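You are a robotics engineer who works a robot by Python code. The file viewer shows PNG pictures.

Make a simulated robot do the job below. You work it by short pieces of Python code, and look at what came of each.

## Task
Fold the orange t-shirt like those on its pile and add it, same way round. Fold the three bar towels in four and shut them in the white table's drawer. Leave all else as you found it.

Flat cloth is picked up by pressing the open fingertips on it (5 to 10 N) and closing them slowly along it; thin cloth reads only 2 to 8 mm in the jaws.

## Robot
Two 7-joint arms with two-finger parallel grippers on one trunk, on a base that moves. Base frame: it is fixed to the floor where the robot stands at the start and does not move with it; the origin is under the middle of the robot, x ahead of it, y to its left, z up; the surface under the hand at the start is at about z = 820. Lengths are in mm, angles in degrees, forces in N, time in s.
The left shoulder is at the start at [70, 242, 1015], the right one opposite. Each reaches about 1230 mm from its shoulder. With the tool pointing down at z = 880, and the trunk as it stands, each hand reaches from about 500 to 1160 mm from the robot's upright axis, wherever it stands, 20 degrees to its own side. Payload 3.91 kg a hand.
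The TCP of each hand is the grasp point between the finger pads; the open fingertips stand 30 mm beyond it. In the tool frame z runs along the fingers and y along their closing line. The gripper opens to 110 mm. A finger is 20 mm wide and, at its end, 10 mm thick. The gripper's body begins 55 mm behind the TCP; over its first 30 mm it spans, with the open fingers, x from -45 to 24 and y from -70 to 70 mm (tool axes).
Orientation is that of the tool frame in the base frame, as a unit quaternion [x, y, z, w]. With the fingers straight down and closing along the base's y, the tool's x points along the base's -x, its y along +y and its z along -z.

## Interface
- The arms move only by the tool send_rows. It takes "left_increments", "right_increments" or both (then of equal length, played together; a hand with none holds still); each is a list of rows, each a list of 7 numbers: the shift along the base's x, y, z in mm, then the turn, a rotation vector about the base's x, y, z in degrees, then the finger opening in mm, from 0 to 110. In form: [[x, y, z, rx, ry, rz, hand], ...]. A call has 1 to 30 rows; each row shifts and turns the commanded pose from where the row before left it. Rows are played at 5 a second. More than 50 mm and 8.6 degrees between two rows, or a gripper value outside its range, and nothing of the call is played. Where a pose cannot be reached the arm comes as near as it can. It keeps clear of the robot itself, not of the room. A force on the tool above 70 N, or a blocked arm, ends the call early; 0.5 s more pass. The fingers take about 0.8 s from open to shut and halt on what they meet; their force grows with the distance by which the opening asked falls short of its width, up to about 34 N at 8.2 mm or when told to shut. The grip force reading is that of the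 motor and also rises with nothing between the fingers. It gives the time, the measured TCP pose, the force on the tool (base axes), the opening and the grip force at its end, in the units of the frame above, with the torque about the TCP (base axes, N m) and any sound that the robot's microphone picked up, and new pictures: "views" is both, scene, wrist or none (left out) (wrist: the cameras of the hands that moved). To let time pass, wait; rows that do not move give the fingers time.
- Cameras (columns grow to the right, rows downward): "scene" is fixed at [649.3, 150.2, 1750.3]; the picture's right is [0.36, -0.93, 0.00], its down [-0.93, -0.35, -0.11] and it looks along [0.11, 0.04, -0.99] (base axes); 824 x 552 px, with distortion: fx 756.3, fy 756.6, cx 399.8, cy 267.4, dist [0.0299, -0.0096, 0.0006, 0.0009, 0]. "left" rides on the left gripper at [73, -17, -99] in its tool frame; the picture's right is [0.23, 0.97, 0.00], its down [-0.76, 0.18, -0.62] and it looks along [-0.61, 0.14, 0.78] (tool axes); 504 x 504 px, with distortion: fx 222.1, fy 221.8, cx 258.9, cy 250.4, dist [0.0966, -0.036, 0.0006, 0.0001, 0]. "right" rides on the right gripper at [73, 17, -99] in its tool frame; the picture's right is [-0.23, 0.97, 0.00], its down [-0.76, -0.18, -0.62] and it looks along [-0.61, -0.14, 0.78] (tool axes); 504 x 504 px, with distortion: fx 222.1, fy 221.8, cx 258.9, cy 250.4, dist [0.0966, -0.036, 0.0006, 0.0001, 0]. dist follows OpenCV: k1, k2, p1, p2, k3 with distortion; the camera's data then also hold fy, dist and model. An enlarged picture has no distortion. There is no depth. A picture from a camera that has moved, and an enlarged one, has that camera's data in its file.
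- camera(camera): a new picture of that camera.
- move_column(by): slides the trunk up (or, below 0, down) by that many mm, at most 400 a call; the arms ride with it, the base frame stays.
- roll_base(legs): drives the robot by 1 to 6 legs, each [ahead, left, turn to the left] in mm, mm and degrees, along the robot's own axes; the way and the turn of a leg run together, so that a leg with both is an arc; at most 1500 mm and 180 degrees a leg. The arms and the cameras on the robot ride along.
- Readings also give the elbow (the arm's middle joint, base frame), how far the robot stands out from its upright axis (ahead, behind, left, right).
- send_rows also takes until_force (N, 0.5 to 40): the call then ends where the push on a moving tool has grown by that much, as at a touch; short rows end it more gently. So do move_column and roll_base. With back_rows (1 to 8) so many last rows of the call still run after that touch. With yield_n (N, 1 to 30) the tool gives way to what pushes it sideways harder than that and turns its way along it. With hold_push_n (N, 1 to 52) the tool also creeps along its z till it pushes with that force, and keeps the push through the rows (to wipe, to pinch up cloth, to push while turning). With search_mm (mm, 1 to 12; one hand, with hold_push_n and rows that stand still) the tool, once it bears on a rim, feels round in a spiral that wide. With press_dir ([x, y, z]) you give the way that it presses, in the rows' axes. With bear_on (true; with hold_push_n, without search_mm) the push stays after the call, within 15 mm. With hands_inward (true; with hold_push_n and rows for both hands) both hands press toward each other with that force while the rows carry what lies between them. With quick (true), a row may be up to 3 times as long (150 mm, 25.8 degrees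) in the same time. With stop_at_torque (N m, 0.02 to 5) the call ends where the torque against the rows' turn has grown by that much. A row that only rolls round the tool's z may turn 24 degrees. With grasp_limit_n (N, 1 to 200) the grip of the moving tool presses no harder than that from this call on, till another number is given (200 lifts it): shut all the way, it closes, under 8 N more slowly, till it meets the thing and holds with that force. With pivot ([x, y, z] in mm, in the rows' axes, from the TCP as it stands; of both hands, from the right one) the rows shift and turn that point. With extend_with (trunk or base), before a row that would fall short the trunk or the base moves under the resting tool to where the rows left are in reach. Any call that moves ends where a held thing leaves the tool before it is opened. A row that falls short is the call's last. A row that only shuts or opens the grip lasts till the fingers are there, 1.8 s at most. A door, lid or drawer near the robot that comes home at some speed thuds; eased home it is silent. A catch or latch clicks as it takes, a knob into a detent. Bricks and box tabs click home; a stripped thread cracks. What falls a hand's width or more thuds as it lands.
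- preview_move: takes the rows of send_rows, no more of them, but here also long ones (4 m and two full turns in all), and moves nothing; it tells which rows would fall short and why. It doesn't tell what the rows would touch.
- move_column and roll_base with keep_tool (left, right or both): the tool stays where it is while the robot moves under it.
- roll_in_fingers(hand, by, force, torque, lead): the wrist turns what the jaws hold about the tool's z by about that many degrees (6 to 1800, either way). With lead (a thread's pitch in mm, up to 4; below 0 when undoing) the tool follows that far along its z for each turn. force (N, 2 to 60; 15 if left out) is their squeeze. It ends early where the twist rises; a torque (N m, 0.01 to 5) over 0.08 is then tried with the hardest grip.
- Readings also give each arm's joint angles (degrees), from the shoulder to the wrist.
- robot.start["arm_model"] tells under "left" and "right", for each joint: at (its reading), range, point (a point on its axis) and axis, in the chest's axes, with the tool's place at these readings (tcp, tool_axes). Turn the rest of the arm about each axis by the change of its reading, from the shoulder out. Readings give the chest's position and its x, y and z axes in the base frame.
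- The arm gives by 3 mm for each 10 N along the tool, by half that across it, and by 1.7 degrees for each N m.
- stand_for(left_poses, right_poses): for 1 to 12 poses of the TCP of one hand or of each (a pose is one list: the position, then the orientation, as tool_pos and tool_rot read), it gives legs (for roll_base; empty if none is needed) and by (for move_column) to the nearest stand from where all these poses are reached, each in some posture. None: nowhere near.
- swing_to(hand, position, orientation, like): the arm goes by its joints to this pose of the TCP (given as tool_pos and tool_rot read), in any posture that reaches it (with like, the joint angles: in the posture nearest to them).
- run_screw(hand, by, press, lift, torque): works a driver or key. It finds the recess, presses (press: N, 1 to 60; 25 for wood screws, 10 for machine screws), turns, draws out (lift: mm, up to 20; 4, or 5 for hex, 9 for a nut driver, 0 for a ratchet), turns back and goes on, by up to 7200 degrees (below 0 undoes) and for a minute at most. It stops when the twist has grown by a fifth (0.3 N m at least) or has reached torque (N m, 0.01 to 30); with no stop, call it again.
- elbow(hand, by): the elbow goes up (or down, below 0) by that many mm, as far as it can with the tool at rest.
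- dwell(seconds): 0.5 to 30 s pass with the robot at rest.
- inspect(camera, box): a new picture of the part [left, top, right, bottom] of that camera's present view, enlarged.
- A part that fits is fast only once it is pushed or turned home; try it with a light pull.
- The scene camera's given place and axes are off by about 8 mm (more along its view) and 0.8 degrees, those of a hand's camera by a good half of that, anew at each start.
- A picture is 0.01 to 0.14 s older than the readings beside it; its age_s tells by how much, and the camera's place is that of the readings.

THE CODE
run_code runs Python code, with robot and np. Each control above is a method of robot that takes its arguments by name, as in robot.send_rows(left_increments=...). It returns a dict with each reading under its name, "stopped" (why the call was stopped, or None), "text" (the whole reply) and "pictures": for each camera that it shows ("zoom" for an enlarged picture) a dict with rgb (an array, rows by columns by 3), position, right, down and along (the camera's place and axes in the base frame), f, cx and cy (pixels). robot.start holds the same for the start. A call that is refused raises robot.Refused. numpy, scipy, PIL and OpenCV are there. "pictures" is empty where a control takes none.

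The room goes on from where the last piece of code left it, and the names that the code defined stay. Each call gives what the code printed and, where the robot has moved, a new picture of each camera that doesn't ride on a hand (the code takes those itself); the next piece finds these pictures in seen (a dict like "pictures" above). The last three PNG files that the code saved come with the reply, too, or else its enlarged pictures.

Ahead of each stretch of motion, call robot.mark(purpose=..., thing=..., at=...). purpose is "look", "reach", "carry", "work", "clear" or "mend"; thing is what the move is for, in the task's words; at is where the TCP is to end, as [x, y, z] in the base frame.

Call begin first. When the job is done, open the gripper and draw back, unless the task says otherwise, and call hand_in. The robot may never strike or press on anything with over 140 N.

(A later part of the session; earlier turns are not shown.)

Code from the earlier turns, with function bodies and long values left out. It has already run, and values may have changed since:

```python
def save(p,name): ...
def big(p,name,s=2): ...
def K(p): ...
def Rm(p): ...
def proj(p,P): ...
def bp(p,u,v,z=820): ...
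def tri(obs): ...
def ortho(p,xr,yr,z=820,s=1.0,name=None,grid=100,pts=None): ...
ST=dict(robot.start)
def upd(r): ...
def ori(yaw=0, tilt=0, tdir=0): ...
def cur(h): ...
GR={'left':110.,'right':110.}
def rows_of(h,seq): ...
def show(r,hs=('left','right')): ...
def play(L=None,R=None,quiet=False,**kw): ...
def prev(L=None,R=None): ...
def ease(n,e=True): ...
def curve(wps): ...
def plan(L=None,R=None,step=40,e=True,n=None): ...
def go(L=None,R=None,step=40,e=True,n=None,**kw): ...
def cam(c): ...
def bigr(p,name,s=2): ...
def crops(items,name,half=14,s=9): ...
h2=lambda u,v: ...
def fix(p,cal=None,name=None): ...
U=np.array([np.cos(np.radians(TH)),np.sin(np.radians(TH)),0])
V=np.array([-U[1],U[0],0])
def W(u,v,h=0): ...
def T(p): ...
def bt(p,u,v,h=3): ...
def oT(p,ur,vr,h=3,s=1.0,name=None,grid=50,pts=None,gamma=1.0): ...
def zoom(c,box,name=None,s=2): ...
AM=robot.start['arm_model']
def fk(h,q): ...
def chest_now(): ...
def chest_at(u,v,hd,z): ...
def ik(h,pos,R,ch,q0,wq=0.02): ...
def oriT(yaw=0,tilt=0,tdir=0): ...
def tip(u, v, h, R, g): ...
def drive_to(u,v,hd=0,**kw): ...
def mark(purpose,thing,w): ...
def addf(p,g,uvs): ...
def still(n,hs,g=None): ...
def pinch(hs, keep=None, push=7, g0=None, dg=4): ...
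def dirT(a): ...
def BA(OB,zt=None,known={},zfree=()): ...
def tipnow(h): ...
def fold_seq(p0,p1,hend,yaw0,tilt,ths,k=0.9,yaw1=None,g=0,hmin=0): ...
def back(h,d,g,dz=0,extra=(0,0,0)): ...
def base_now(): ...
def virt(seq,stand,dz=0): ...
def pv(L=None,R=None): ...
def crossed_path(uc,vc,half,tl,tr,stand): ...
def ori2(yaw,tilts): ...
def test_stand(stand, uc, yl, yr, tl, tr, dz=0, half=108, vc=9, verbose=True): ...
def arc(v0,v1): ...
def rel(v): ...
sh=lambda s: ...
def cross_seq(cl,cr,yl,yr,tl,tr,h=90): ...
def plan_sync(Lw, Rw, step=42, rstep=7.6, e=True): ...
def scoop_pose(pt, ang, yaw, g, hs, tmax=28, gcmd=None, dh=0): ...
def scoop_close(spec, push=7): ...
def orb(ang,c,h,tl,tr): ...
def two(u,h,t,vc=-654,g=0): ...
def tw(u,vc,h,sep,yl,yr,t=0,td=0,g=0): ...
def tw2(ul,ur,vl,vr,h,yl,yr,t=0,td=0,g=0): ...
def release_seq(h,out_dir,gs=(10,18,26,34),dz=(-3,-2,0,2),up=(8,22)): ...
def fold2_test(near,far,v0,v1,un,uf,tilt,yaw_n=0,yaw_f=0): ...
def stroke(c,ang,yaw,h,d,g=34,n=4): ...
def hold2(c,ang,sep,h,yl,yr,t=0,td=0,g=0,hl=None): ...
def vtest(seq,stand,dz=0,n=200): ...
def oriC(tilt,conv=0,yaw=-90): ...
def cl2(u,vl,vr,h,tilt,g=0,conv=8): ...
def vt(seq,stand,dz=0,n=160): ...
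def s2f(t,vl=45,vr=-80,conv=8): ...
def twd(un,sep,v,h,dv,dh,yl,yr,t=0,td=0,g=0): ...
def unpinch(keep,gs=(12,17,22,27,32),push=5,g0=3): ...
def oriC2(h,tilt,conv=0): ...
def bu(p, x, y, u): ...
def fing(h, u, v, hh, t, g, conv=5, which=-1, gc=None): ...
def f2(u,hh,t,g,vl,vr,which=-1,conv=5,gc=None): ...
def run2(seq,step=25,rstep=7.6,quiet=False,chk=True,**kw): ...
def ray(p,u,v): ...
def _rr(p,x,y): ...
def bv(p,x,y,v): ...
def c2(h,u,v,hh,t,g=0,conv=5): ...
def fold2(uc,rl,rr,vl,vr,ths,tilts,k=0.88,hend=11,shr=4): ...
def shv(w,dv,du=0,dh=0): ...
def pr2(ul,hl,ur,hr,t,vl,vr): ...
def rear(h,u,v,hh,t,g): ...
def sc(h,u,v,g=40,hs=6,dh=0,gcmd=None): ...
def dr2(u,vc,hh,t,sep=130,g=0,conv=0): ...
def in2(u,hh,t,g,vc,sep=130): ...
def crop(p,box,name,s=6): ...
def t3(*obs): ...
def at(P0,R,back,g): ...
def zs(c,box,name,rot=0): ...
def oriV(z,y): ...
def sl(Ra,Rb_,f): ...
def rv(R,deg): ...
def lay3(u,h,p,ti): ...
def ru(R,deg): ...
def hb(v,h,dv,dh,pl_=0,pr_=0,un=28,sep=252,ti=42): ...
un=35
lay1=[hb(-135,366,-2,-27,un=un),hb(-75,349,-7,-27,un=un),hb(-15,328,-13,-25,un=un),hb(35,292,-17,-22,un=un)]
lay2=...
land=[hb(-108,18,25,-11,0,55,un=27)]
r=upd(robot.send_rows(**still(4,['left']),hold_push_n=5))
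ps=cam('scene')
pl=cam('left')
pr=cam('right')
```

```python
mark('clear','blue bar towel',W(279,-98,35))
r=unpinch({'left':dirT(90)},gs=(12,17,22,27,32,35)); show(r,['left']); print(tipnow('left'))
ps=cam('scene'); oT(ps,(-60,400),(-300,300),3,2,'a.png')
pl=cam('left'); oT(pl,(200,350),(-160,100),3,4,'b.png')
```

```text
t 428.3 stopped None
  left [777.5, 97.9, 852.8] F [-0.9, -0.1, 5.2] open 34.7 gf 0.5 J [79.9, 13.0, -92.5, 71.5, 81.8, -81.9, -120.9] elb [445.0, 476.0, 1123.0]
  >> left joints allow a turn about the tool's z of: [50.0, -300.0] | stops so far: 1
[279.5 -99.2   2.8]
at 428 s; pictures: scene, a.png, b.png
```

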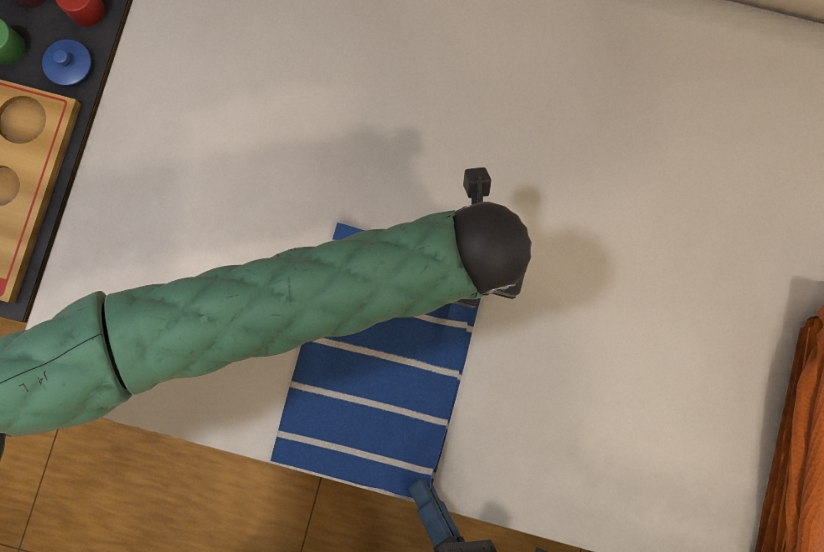

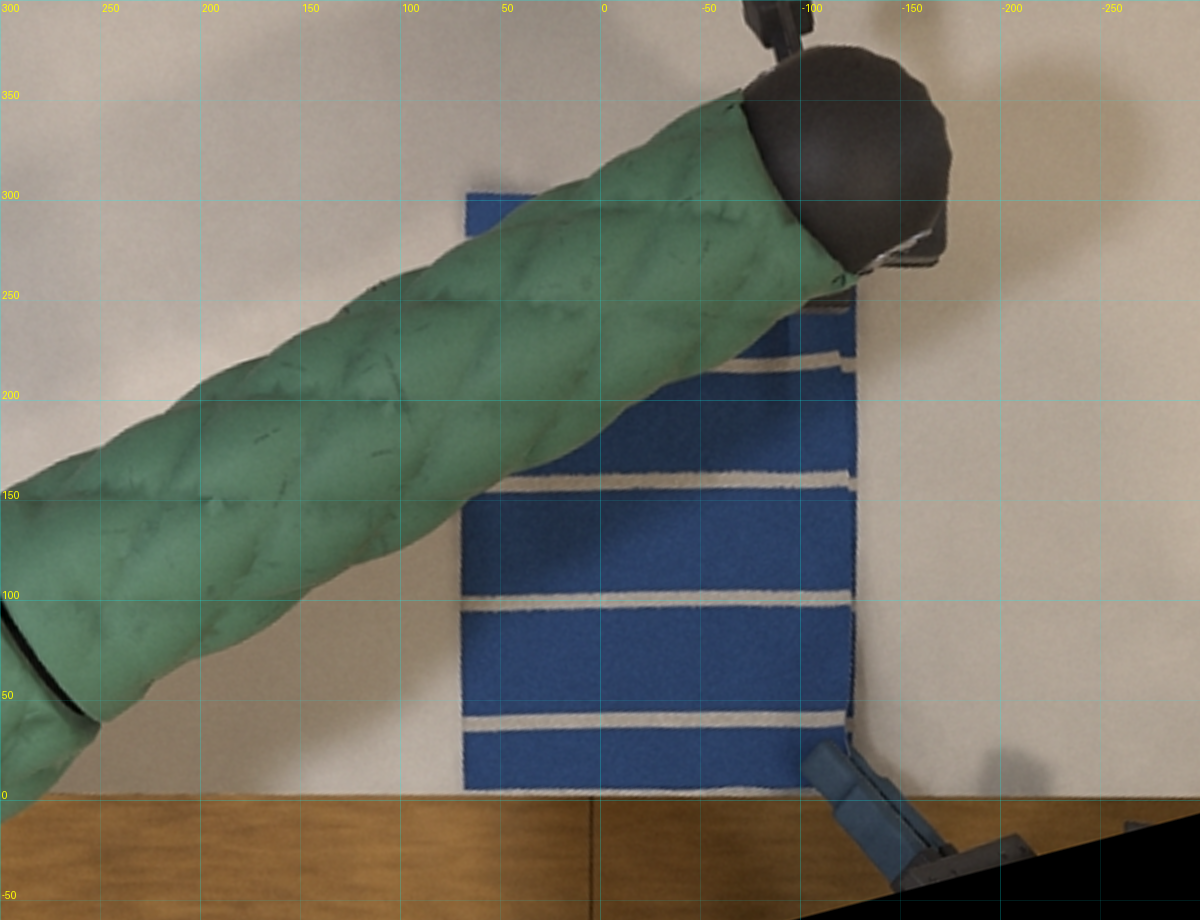

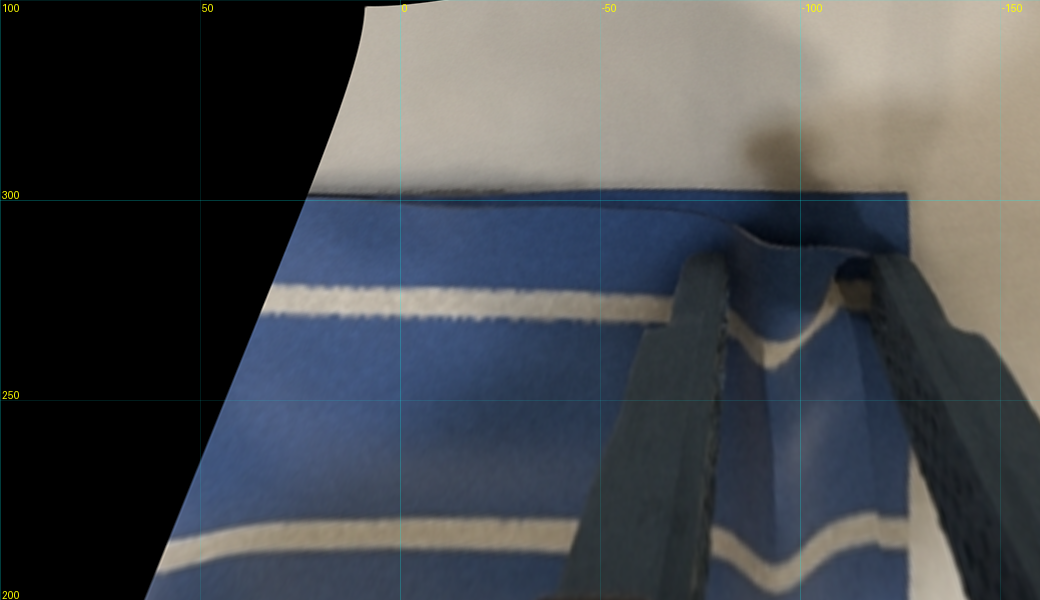

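```python
RL=oriT(-180); RR=ru(oriT(180,42,0),55)
seq=[(tip(281,-103,8,RL,40),tip(27,-108,21,RR,13)),
     (tip(283,-125,7.5,RL,40),tip(10,-123,22,RR,14)),
     (tip(283,-152,8,RL,40),tip(-12,-140,25,RR,16)),
     (tip(270,-160,45,RL,44),tip(-35,-146,32,sl(RR,oriC2('right',84,5),0.2),30))]
mark('clear','blue bar towel',seq[-1][0])
r=run2(seq,step=12)
ps=cam('scene'); oT(ps,(-60,400),(-300,300),3,2,'a.png')
pl=cam('left'); oT(pl,(150,350),(-180,100),3,4,'b.png')
pr=cam('right'); big(pr,'c.png',2)
```

```text
t 430.8 stopped None
  left [774.3, 36.4, 892.2] F [0.1, -0.2, -0.3] open 42.5 gf 0.1 J [81.7, 8.3, -91.2, 69.8, 82.9, -84.3, -117.8] elb [457.0, 432.0, 1140.0]
  right [449.0, 0.6, 862.5] F [0.4, 0.3, -0.4] open 30.0 gf 0.1 J [38.5, 64.2, -78.1, 139.0, -16.9, -40.9, -35.8] elb [197.0, -596.0, 1013.0]
  >> left joints allow a turn about the tool's z of: [50.0, -290.0] | right joints allow a turn about the tool's z of: [310.0, -180.0] | stops so far: 1
at 431 s; pictures: scene, a.png, b.png, c.png
```

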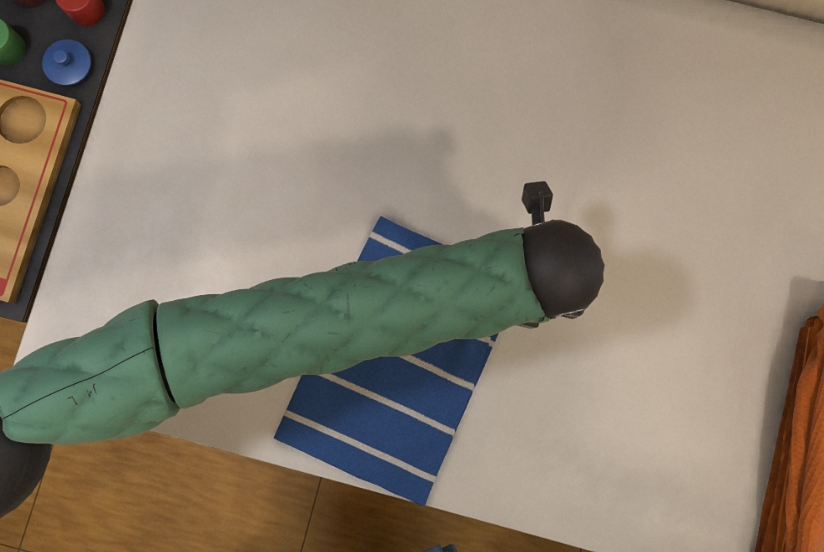

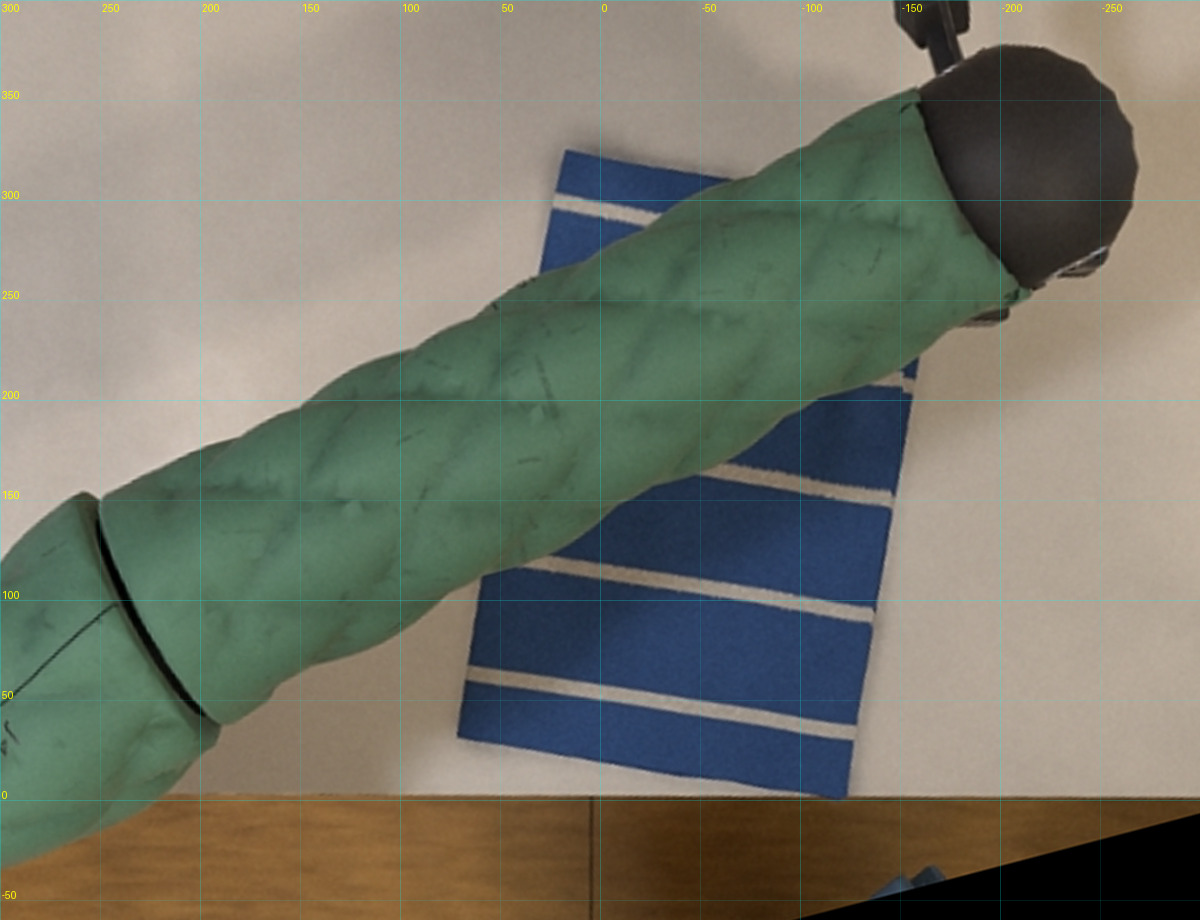

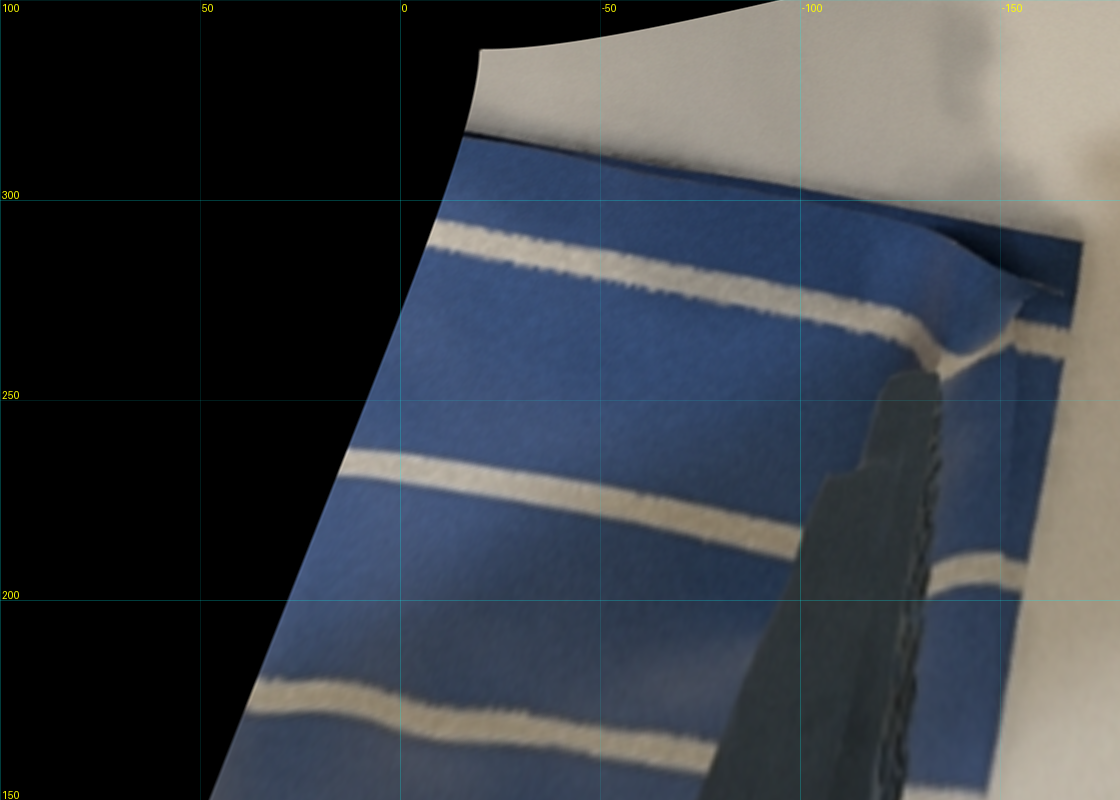

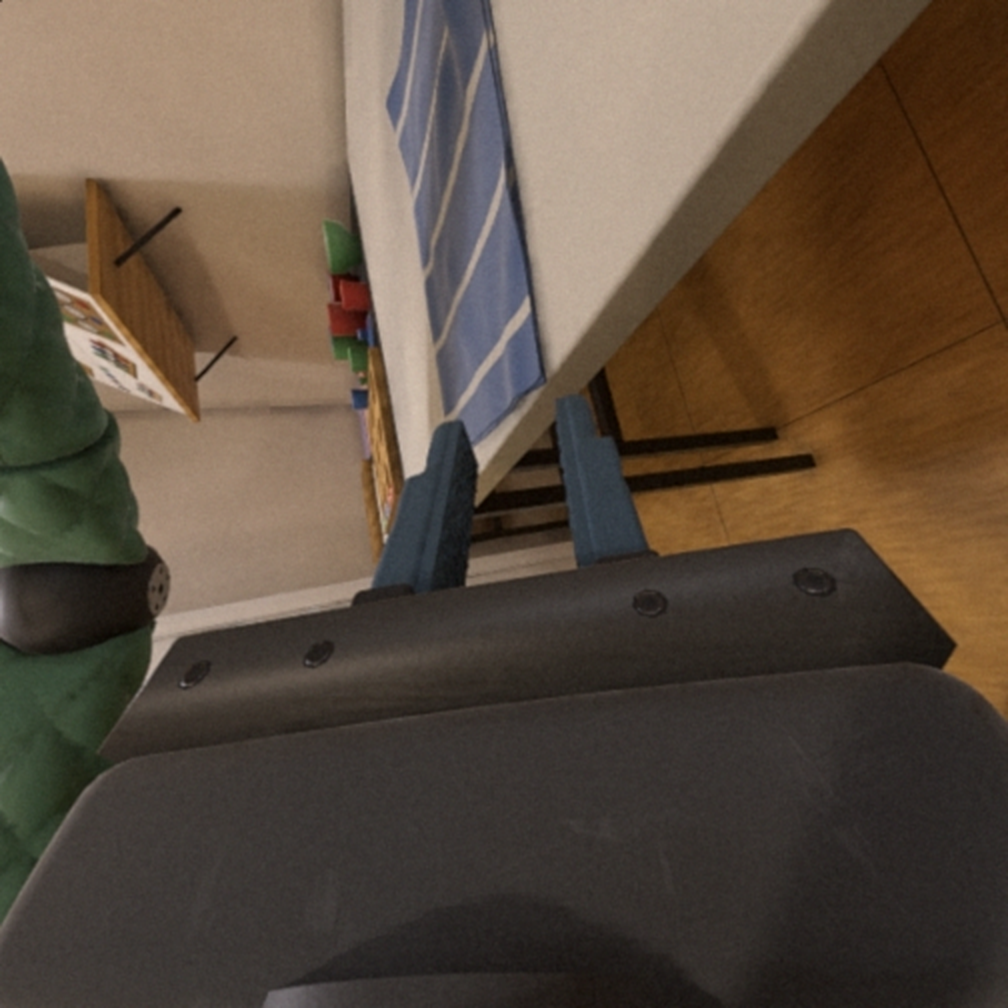

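```python
RL=cur('left')[1]; RR=cur('right')[1]; TL=oriC2('left',84,5); TR=oriC2('right',84,5)
def fu(h,u,v,hh,g=62,t=84): return fing(h,u,v,hh,t,g,5,1)
seq=[(tip(190,-85,95,sl(RL,TL,0.27),50),tip(-40,-135,26,sl(RR,TR,0.3),40)),
     (tip(75,5,95,sl(RL,TL,0.58),56),tip(-38,-122,12,sl(RR,TR,0.62),50)),
     (tip(-20,44,45,sl(RL,TL,0.87),62),tip(-30,-111,-2,sl(RR,TR,0.9),60)),
     (fu('left',-18,47,20),fu('right',-16,-108,19)),
     (fu('left',45,47,17),fu('right',25,-108,17)),
     (fu('left',68,47,10),fu('right',43,-108,10))]
mark('reach','blue bar towel',seq[-1][0])
r=run2(seq[:4],step=30)
ps=cam('scene'); oT(ps,(-60,400),(-300,300),3,2,'a.png')
pl=cam('left'); big(pl,'b.png',2)
pr=cam('right'); big(pr,'c.png',2)
```

```text
t 435.2 stopped stopped in row 16 (right hand): the arm was blocked (forearm on something outside); the commanded pose is now the measured one
  left [443.0, 214.1, 888.3] F [0.0, -0.7, -0.5] open 60.8 gf 0.1 J [44.3, 46.9, -83.7, 139.1, -20.9, -76.4, -18.9] elb [170.0, 734.0, 937.0]
  right [440.1, 42.5, 841.4] F [0.3, 0.3, -0.4] open 60.1 gf 0.1 J [19.8, 47.0, -68.5, 135.3, -45.6, -67.2, -11.9] elb [160.0, -500.0, 851.0]
  >> left joints allow a turn about the tool's z of: [200.0, -240.0] | right joints allow a turn about the tool's z of: [250.0, -210.0] | the right forearm leant on something, up to 59 N | hardest press of base, trunk or arm so far: 52 N | stops so far: 2 | stopped in row 16 (right hand): the arm was blocked (forearm on something outside); the commanded pose is now the measured one
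at 435 s; hardest press of base, trunk or arm so far: 52 N; pictures: scene, a.png, b.png, c.png
```

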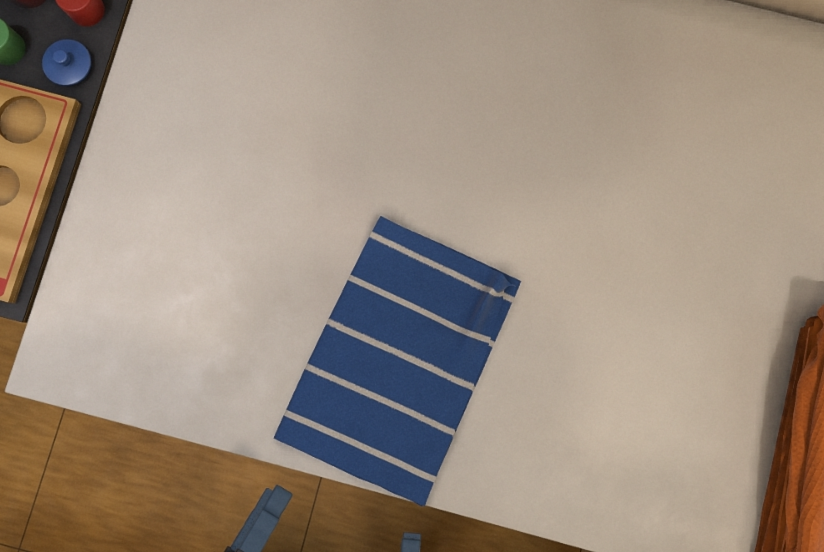

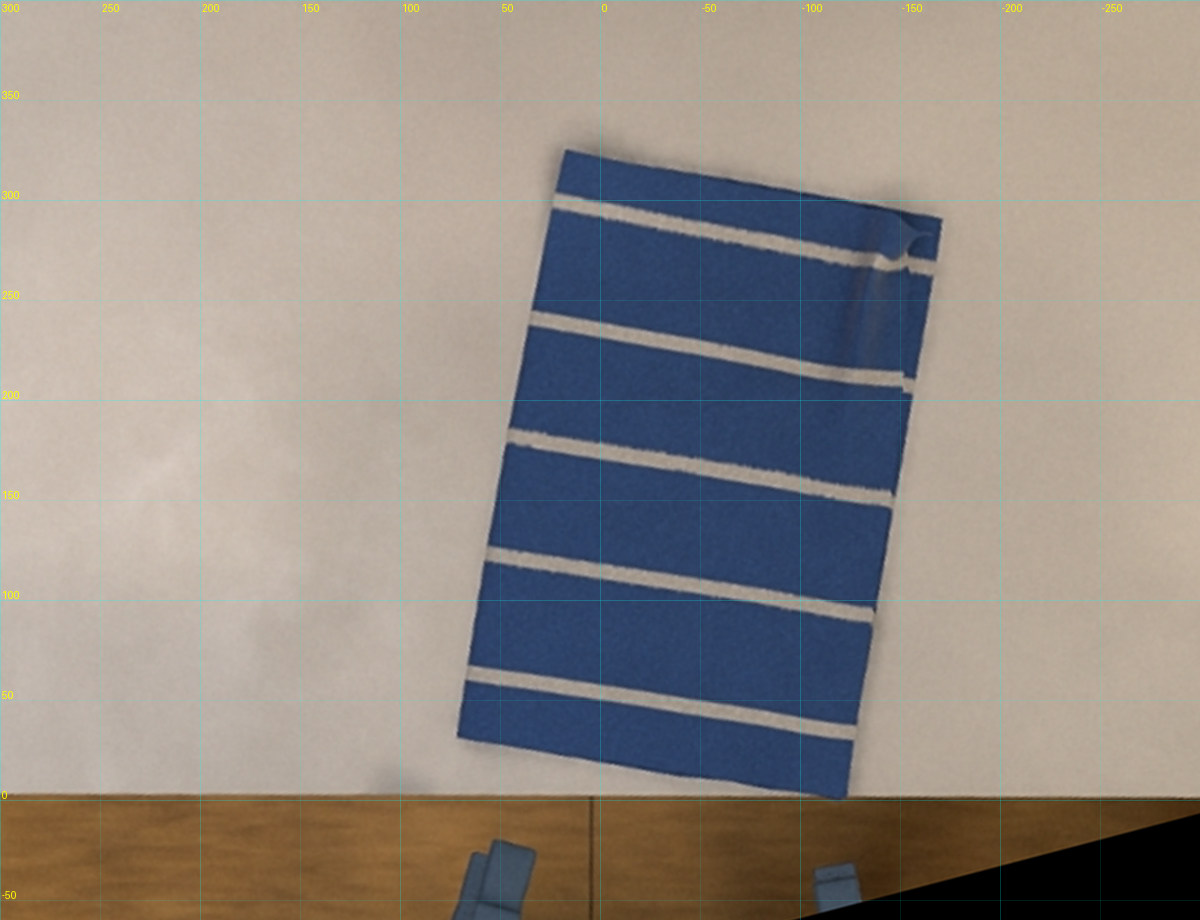

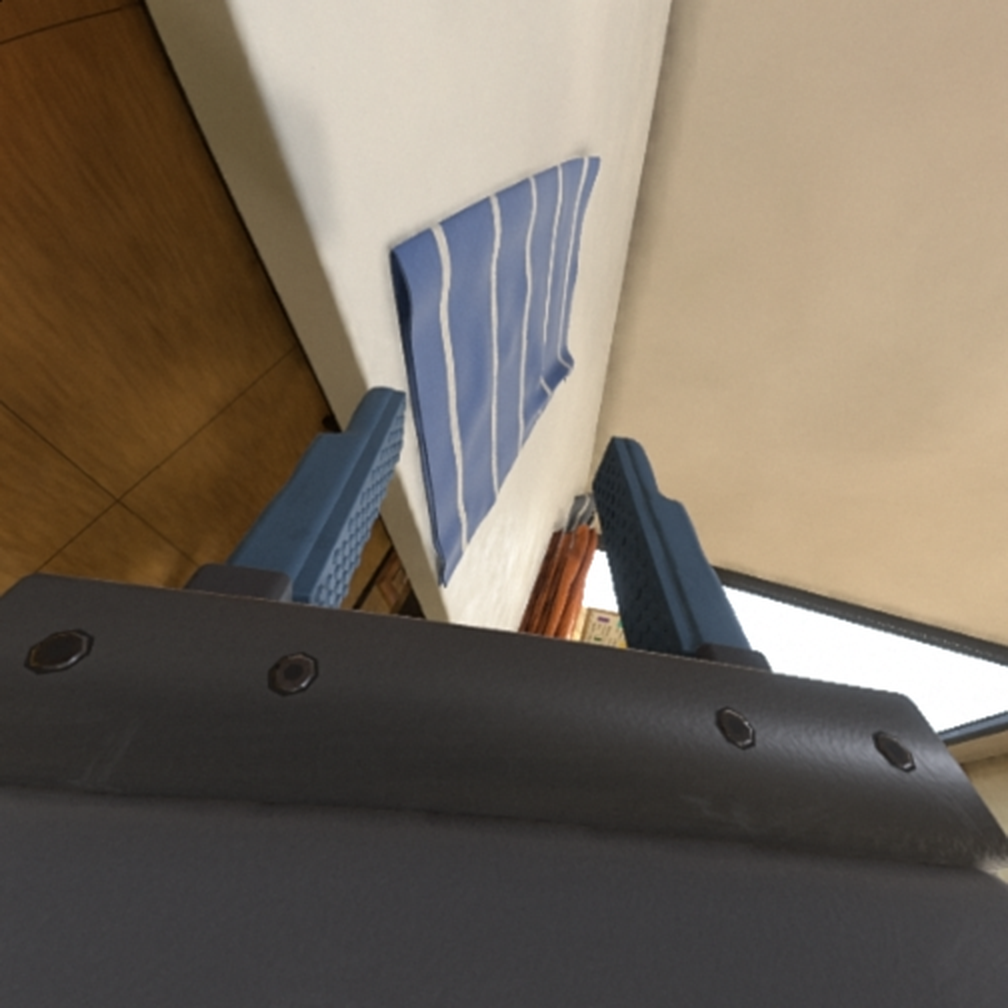

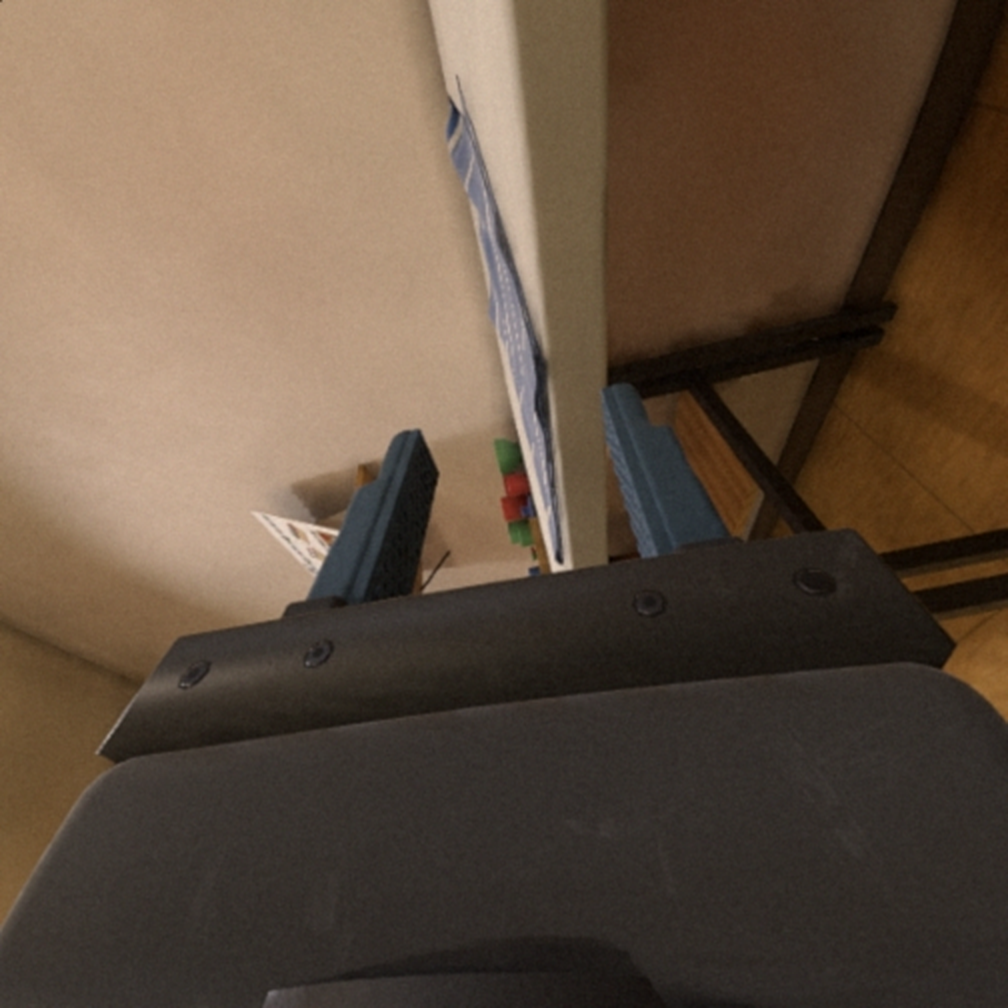

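```python
print(T(ST['right_elbow']),T(ST['left_elbow']),tipnow('left'),tipnow('right'))
mark('mend','right elbow clear of the drawer',cur('right'))
r=upd(robot.elbow(hand='right',by=170)); show(r); print(T(ST['right_elbow']))
print({k:v for k,v in ST.items() if k.startswith('chest')})
```

```text
[-395.8 -630.9   31. ] [-260.   595.6  117. ] [-14.   43.3  58.7] [ -32.5 -114.8   17.7]
t 438.0 stopped None
  left [442.7, 213.5, 888.0] F [-0.4, -0.6, -0.3] open 60.8 gf 0.0 J [44.2, 46.9, -83.7, 139.2, -21.1, -76.5, -18.9] elb [170.0, 734.0, 936.0]
  right [440.0, 42.4, 841.3] F [0.2, 0.0, -0.5] open 60.1 gf 0.0 J [62.8, 45.9, -115.7, 135.3, -40.5, -89.0, 11.5] elb [361.0, -473.0, 1020.0]
  >> hardest press of base, trunk or arm so far: 52 N | stops so far: 2
[-193.1 -624.6  200. ]
{'chest position': [-108.0, 90.5, 1217.2], 'chest axes': [[0.995, 0.0999, -0.007], [-0.0999, 0.995, 0.0001], [0.007, 0.0006, 1.0]]}
at 438 s; hardest press of base, trunk or arm so far: 52 N; pictures: scene
```

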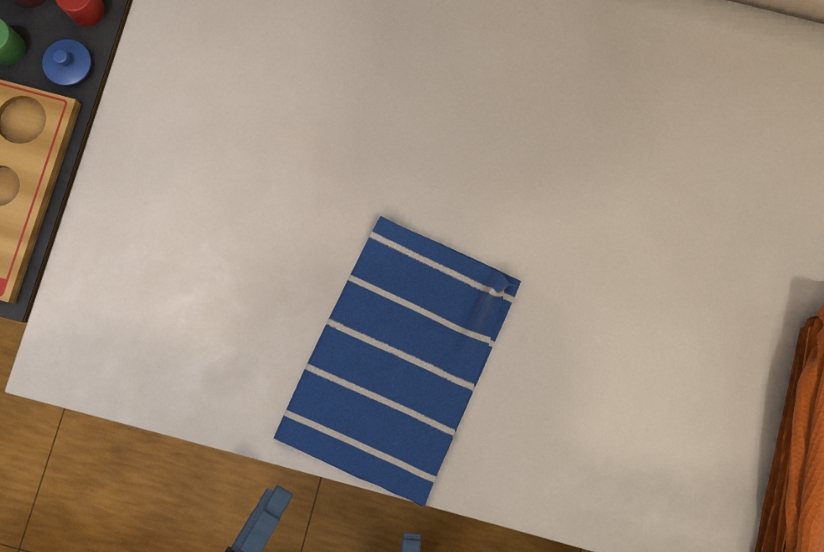

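```python
def armpts(h,q=None):
    q=np.array(ST[h+'_joint angles'] if q is None else q,float); cp=np.array(ST['chest position']); cR=np.array(ST['chest axes']).T
    p,Rr,pts,_=fk(h,q); return np.array([T(x) for x in (cR@pts.T).T+cp])
def clr(q=None,pts=None):
    a=armpts('right',q) if pts is None else pts
    e,w=a[3],a[5]; ss=np.linspace(0,1,41)[:,None]; X=e+(w-e)*ss
    lo=np.array([-303,-783,-140]);hi=np.array([0,-345,-28])
    d=np.linalg.norm(np.maximum(0,np.maximum(lo-X,X-hi)),axis=1); i=d.argmin(); return round(d[i]),np.round(X[i])
print(np.round(armpts('right',[19.8, 47.0, -68.5, 135.3, -45.6, -67.2, -11.9])),clr([19.8, 47.0, -68.5, 135.3, -45.6, -67.2, -11.9]))
print(np.round(armpts('right')),clr())
print(AM['right']['range'])
```

```text
[[-540. -174.  398.]
 [-541. -261.  397.]
 [-503. -379.  293.]
 [-395. -632.   31.]
 [-335. -480.   15.]
 [-253. -153.   48.]
 [-199. -144.   41.]] (69, array([-313., -357.,   40.]))
[[-540. -174.  398.]
 [-541. -261.  397.]
 [-440. -377.  346.]
 [-192. -626.  200.]
 [-194. -476.  133.]
 [-252. -153.   48.]
 [-198. -144.   42.]] (131, array([-233., -307.,   97.]))
[[-66.0, 170.0], [-23.0, 147.0], [-147.0, 147.0], [2.0, 144.0], [-164.0, 164.0], [-115.0, 115.0], [-172.0, 172.0]]
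at 438 s; hardest press of base, trunk or arm so far: 52 N; pictures: none, as the robot has not moved
```

```python
def clr(q=None,pts=None):
    a=armpts('right',q) if pts is None else pts
    ss=np.linspace(0,1,31)[:,None]; X=np.vstack([a[i]+(a[i+1]-a[i])*ss for i in(3,4,5)])
    lo=np.array([-303,-783,-140]);hi=np.array([0,-345,-28])
    d=np.linalg.norm(np.maximum(0,np.maximum(lo-X,X-hi)),axis=1); i=d.argmin(); return round(d[i]-54),np.round(X[i]),round(a[3][2])
print(clr([19.8, 47.0, -68.5, 135.3, -45.6, -67.2, -11.9]),clr())
mark('reach','blue bar towel',seq[-1][0])
r=run2([(fu('left',-18,47,22),fu('right',-12,-109,22))],step=25); print(clr())
```

```text
(-2, array([-321., -426.,   21.]), 31) (68, array([-223., -315.,   90.]), 200)
t 439.6 stopped None
  left [433.1, 212.4, 814.0] F [0.1, -0.7, -0.4] open 60.8 gf 0.0 J [32.8, 42.4, -84.5, 130.2, -47.9, -80.3, -0.9] elb [127.0, 697.0, 863.0]
  right [456.6, 52.6, 814.3] F [0.2, 0.4, -0.5] open 62.8 gf 0.1 J [59.9, 42.6, -113.7, 130.7, -40.6, -92.8, 15.7] elb [366.0, -448.0, 993.0]
  >> left joints allow a turn about the tool's z of: [220.0, -240.0] | right joints allow a turn about the tool's z of: [240.0, -210.0] | hardest press of base, trunk or arm so far: 52 N | stops so far: 2
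(46, array([-205., -323.,   70.]), 172)
at 440 s; hardest press of base, trunk or arm so far: 52 N; pictures: scene
```

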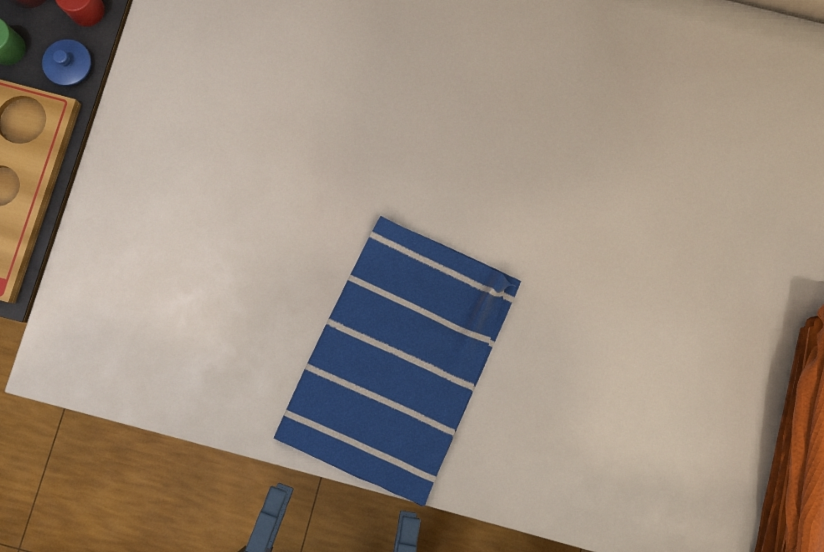

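```python
r=run2([(fu('left',40,47,20),fu('right',22,-108,19)),(fu('left',68,47,10),fu('right',43,-108,9))],step=22,quiet=True); print(r['stopped'],clr())
r=upd(robot.send_rows(**still(6,['left','right']),hold_push_n=3,press_dir=[0,0,-1])); show(r); print(clr())
def upper(h):
    p,R,g=cur(h); y=R.apply([0,1,0]); y=y*np.sign(y[2]); return np.round(T(p+30*R.apply([0,0,1])+y*ST[h+'_opening']/2),1)
print(upper('left'),upper('right'))
ps=cam('scene'); oT(ps,(-60,400),(-300,300),3,2,'a.png')
pl=cam('left'); big(pl,'b.png',2)
pr=cam('right'); big(pr,'c.png',2)
```

```text
None (42, array([-169., -311.,   62.]), 180)
t 443.1 stopped None
  left [519.7, 220.5, 797.0] F [-0.1, -0.6, 0.1] open 60.8 gf 0.0 J [36.5, 40.5, -81.5, 121.6, -43.2, -74.3, 1.6] elb [159.0, 686.0, 871.0]
  right [510.3, 58.8, 795.9] F [0.5, 0.5, -0.9] open 62.8 gf 0.2 J [60.9, 41.8, -112.0, 124.6, -38.7, -87.7, 18.9] elb [375.0, -441.0, 999.0]
  >> left joints allow a turn about the tool's z of: [220.0, -240.0] | right joints allow a turn about the tool's z of: [240.0, -220.0] | hardest press of base, trunk or arm so far: 52 N | stops so far: 2
(38, array([-169., -321.,   61.]), 177)
[68.4 46.7  4.1] [  42.6 -108.4    4.1]
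at 443 s; hardest press of base, trunk or arm so far: 52 N; pictures: scene, a.png, b.png, c.png
```

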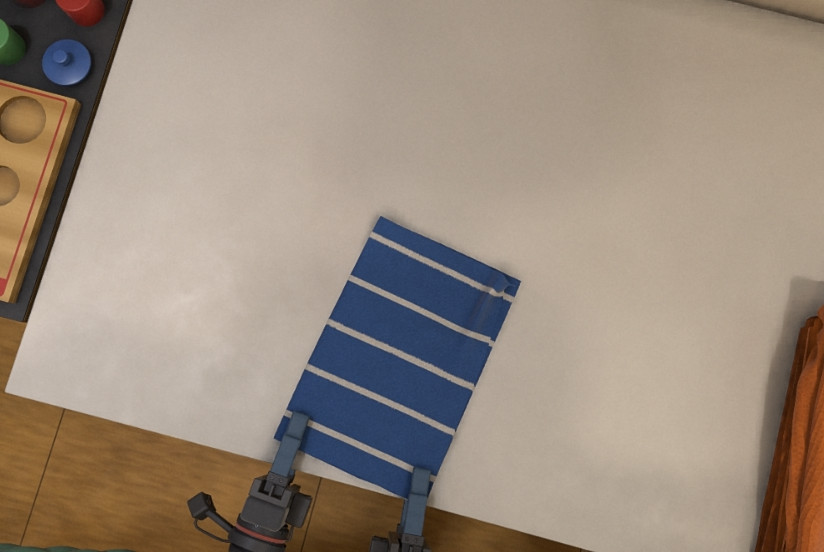

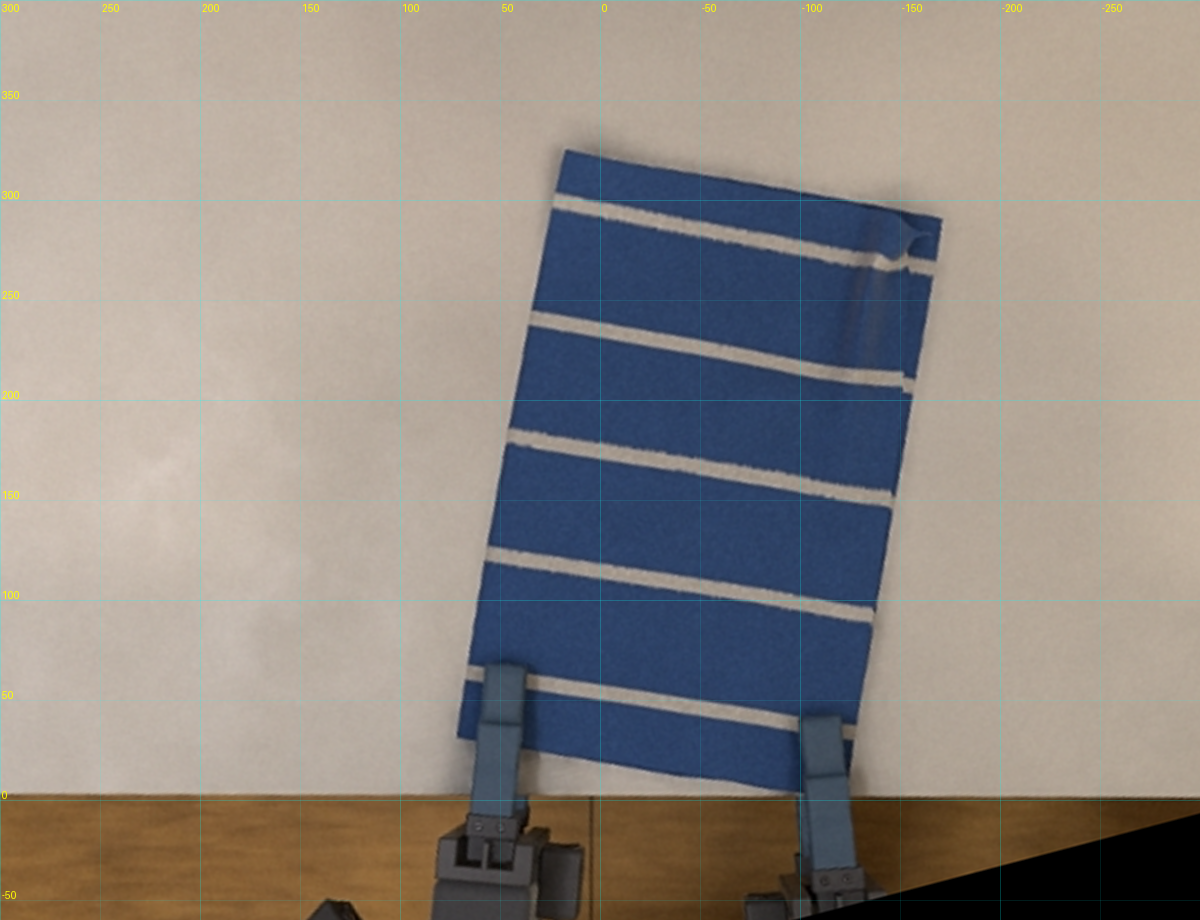

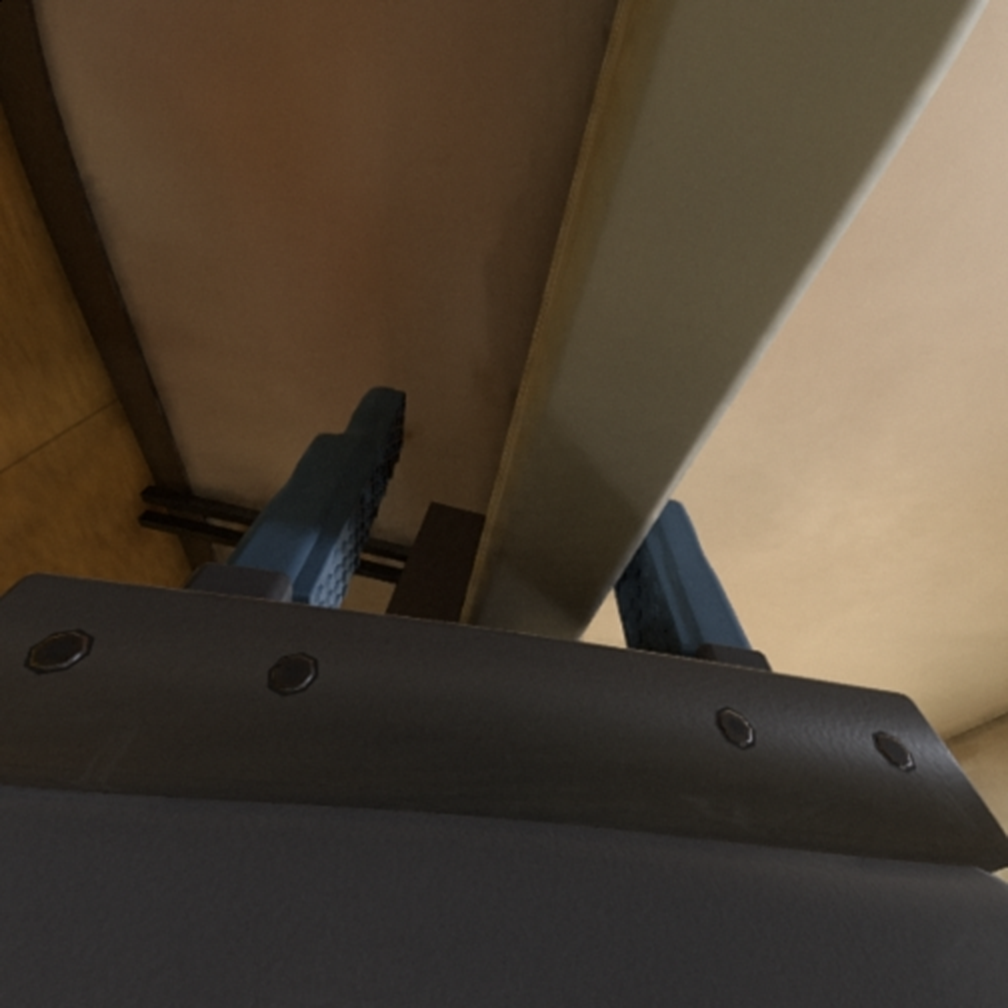

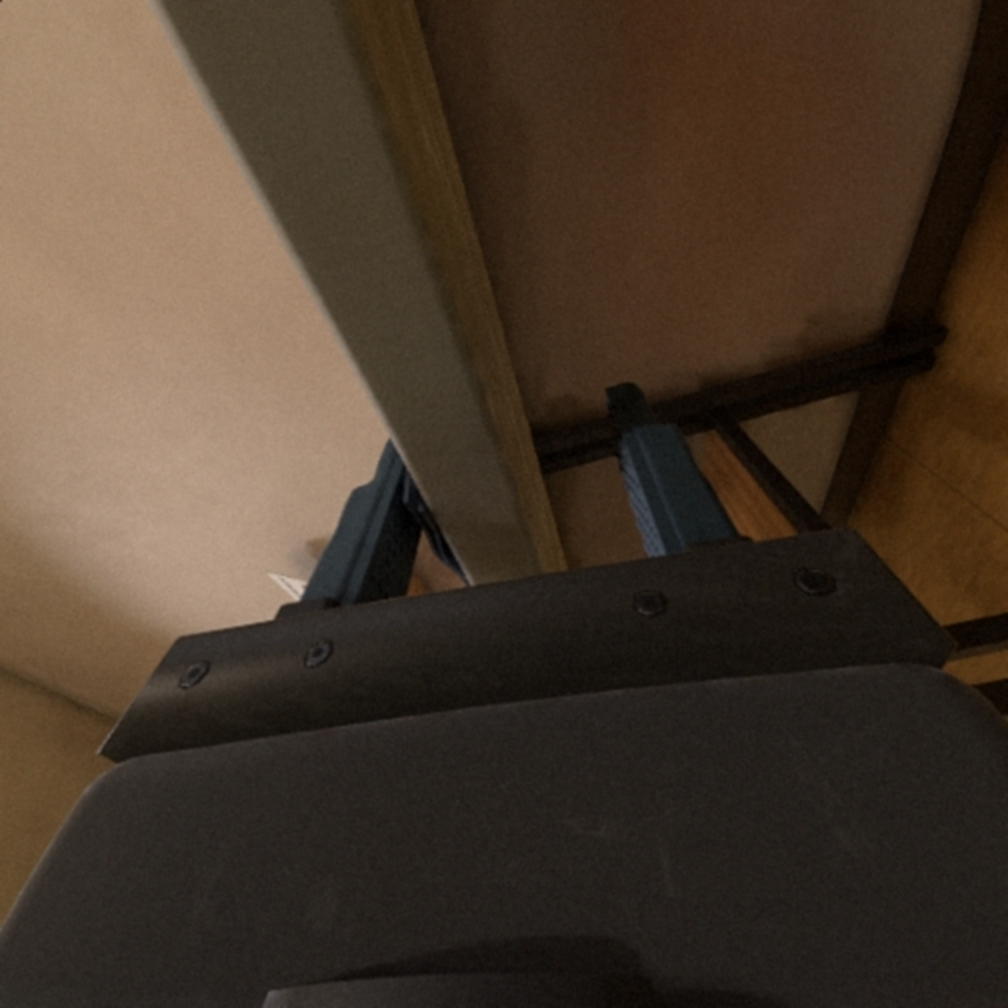

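```python
def pull(dl,dr,n=8,n0=3,push=3):
    a={}
    e=np.diff(np.r_[0,ease(n,True)])
    for h,d in(('left',dl),('right',dr)):
        D=d[0]*U+d[1]*V
        a[h+'_increments']=[[0,0,0,0,0,0,float(GR[h])]]*n0+[[float(D[0]*x),float(D[1]*x),0,0,0,0,float(GR[h])] for x in e]
    return upd(robot.send_rows(**a,hold_push_n=push,press_dir=[0,0,-1]))
mark('work','blue bar towel',fu('left',20,49,3))
r=pull((-48,2),(-23,0)); show(r); print(clr(),upper('left'),upper('right'))
ps=cam('scene'); oT(ps,(-60,400),(-300,300),3,2,'a.png')
pl=cam('left'); big(pl,'b.png',2)
pr=cam('right'); big(pr,'c.png',2)
```

```text
t 445.7 stopped None
  left [470.8, 218.3, 794.7] F [0.8, -0.9, 1.7] open 61.2 gf 1.5 J [33.0, 41.6, -82.4, 125.4, -46.9, -76.9, 0.8] elb [132.0, 692.0, 860.0]
  right [487.7, 56.3, 793.7] F [1.5, 1.0, 4.1] open 63.6 gf 3.0 J [59.3, 42.1, -112.3, 126.1, -40.7, -89.3, 18.1] elb [367.0, -444.0, 989.0]
  >> left joints allow a turn about the tool's z of: [220.0, -240.0] | right joints allow a turn about the tool's z of: [240.0, -220.0] | hardest press of base, trunk or arm so far: 52 N | stops so far: 2
(33, array([-186., -322.,   56.]), 168) [19.5 49.5  2. ] [  19.7 -108.6    2.5]
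at 446 s; hardest press of base, trunk or arm so far: 52 N; pictures: scene, a.png, b.png, c.png
```

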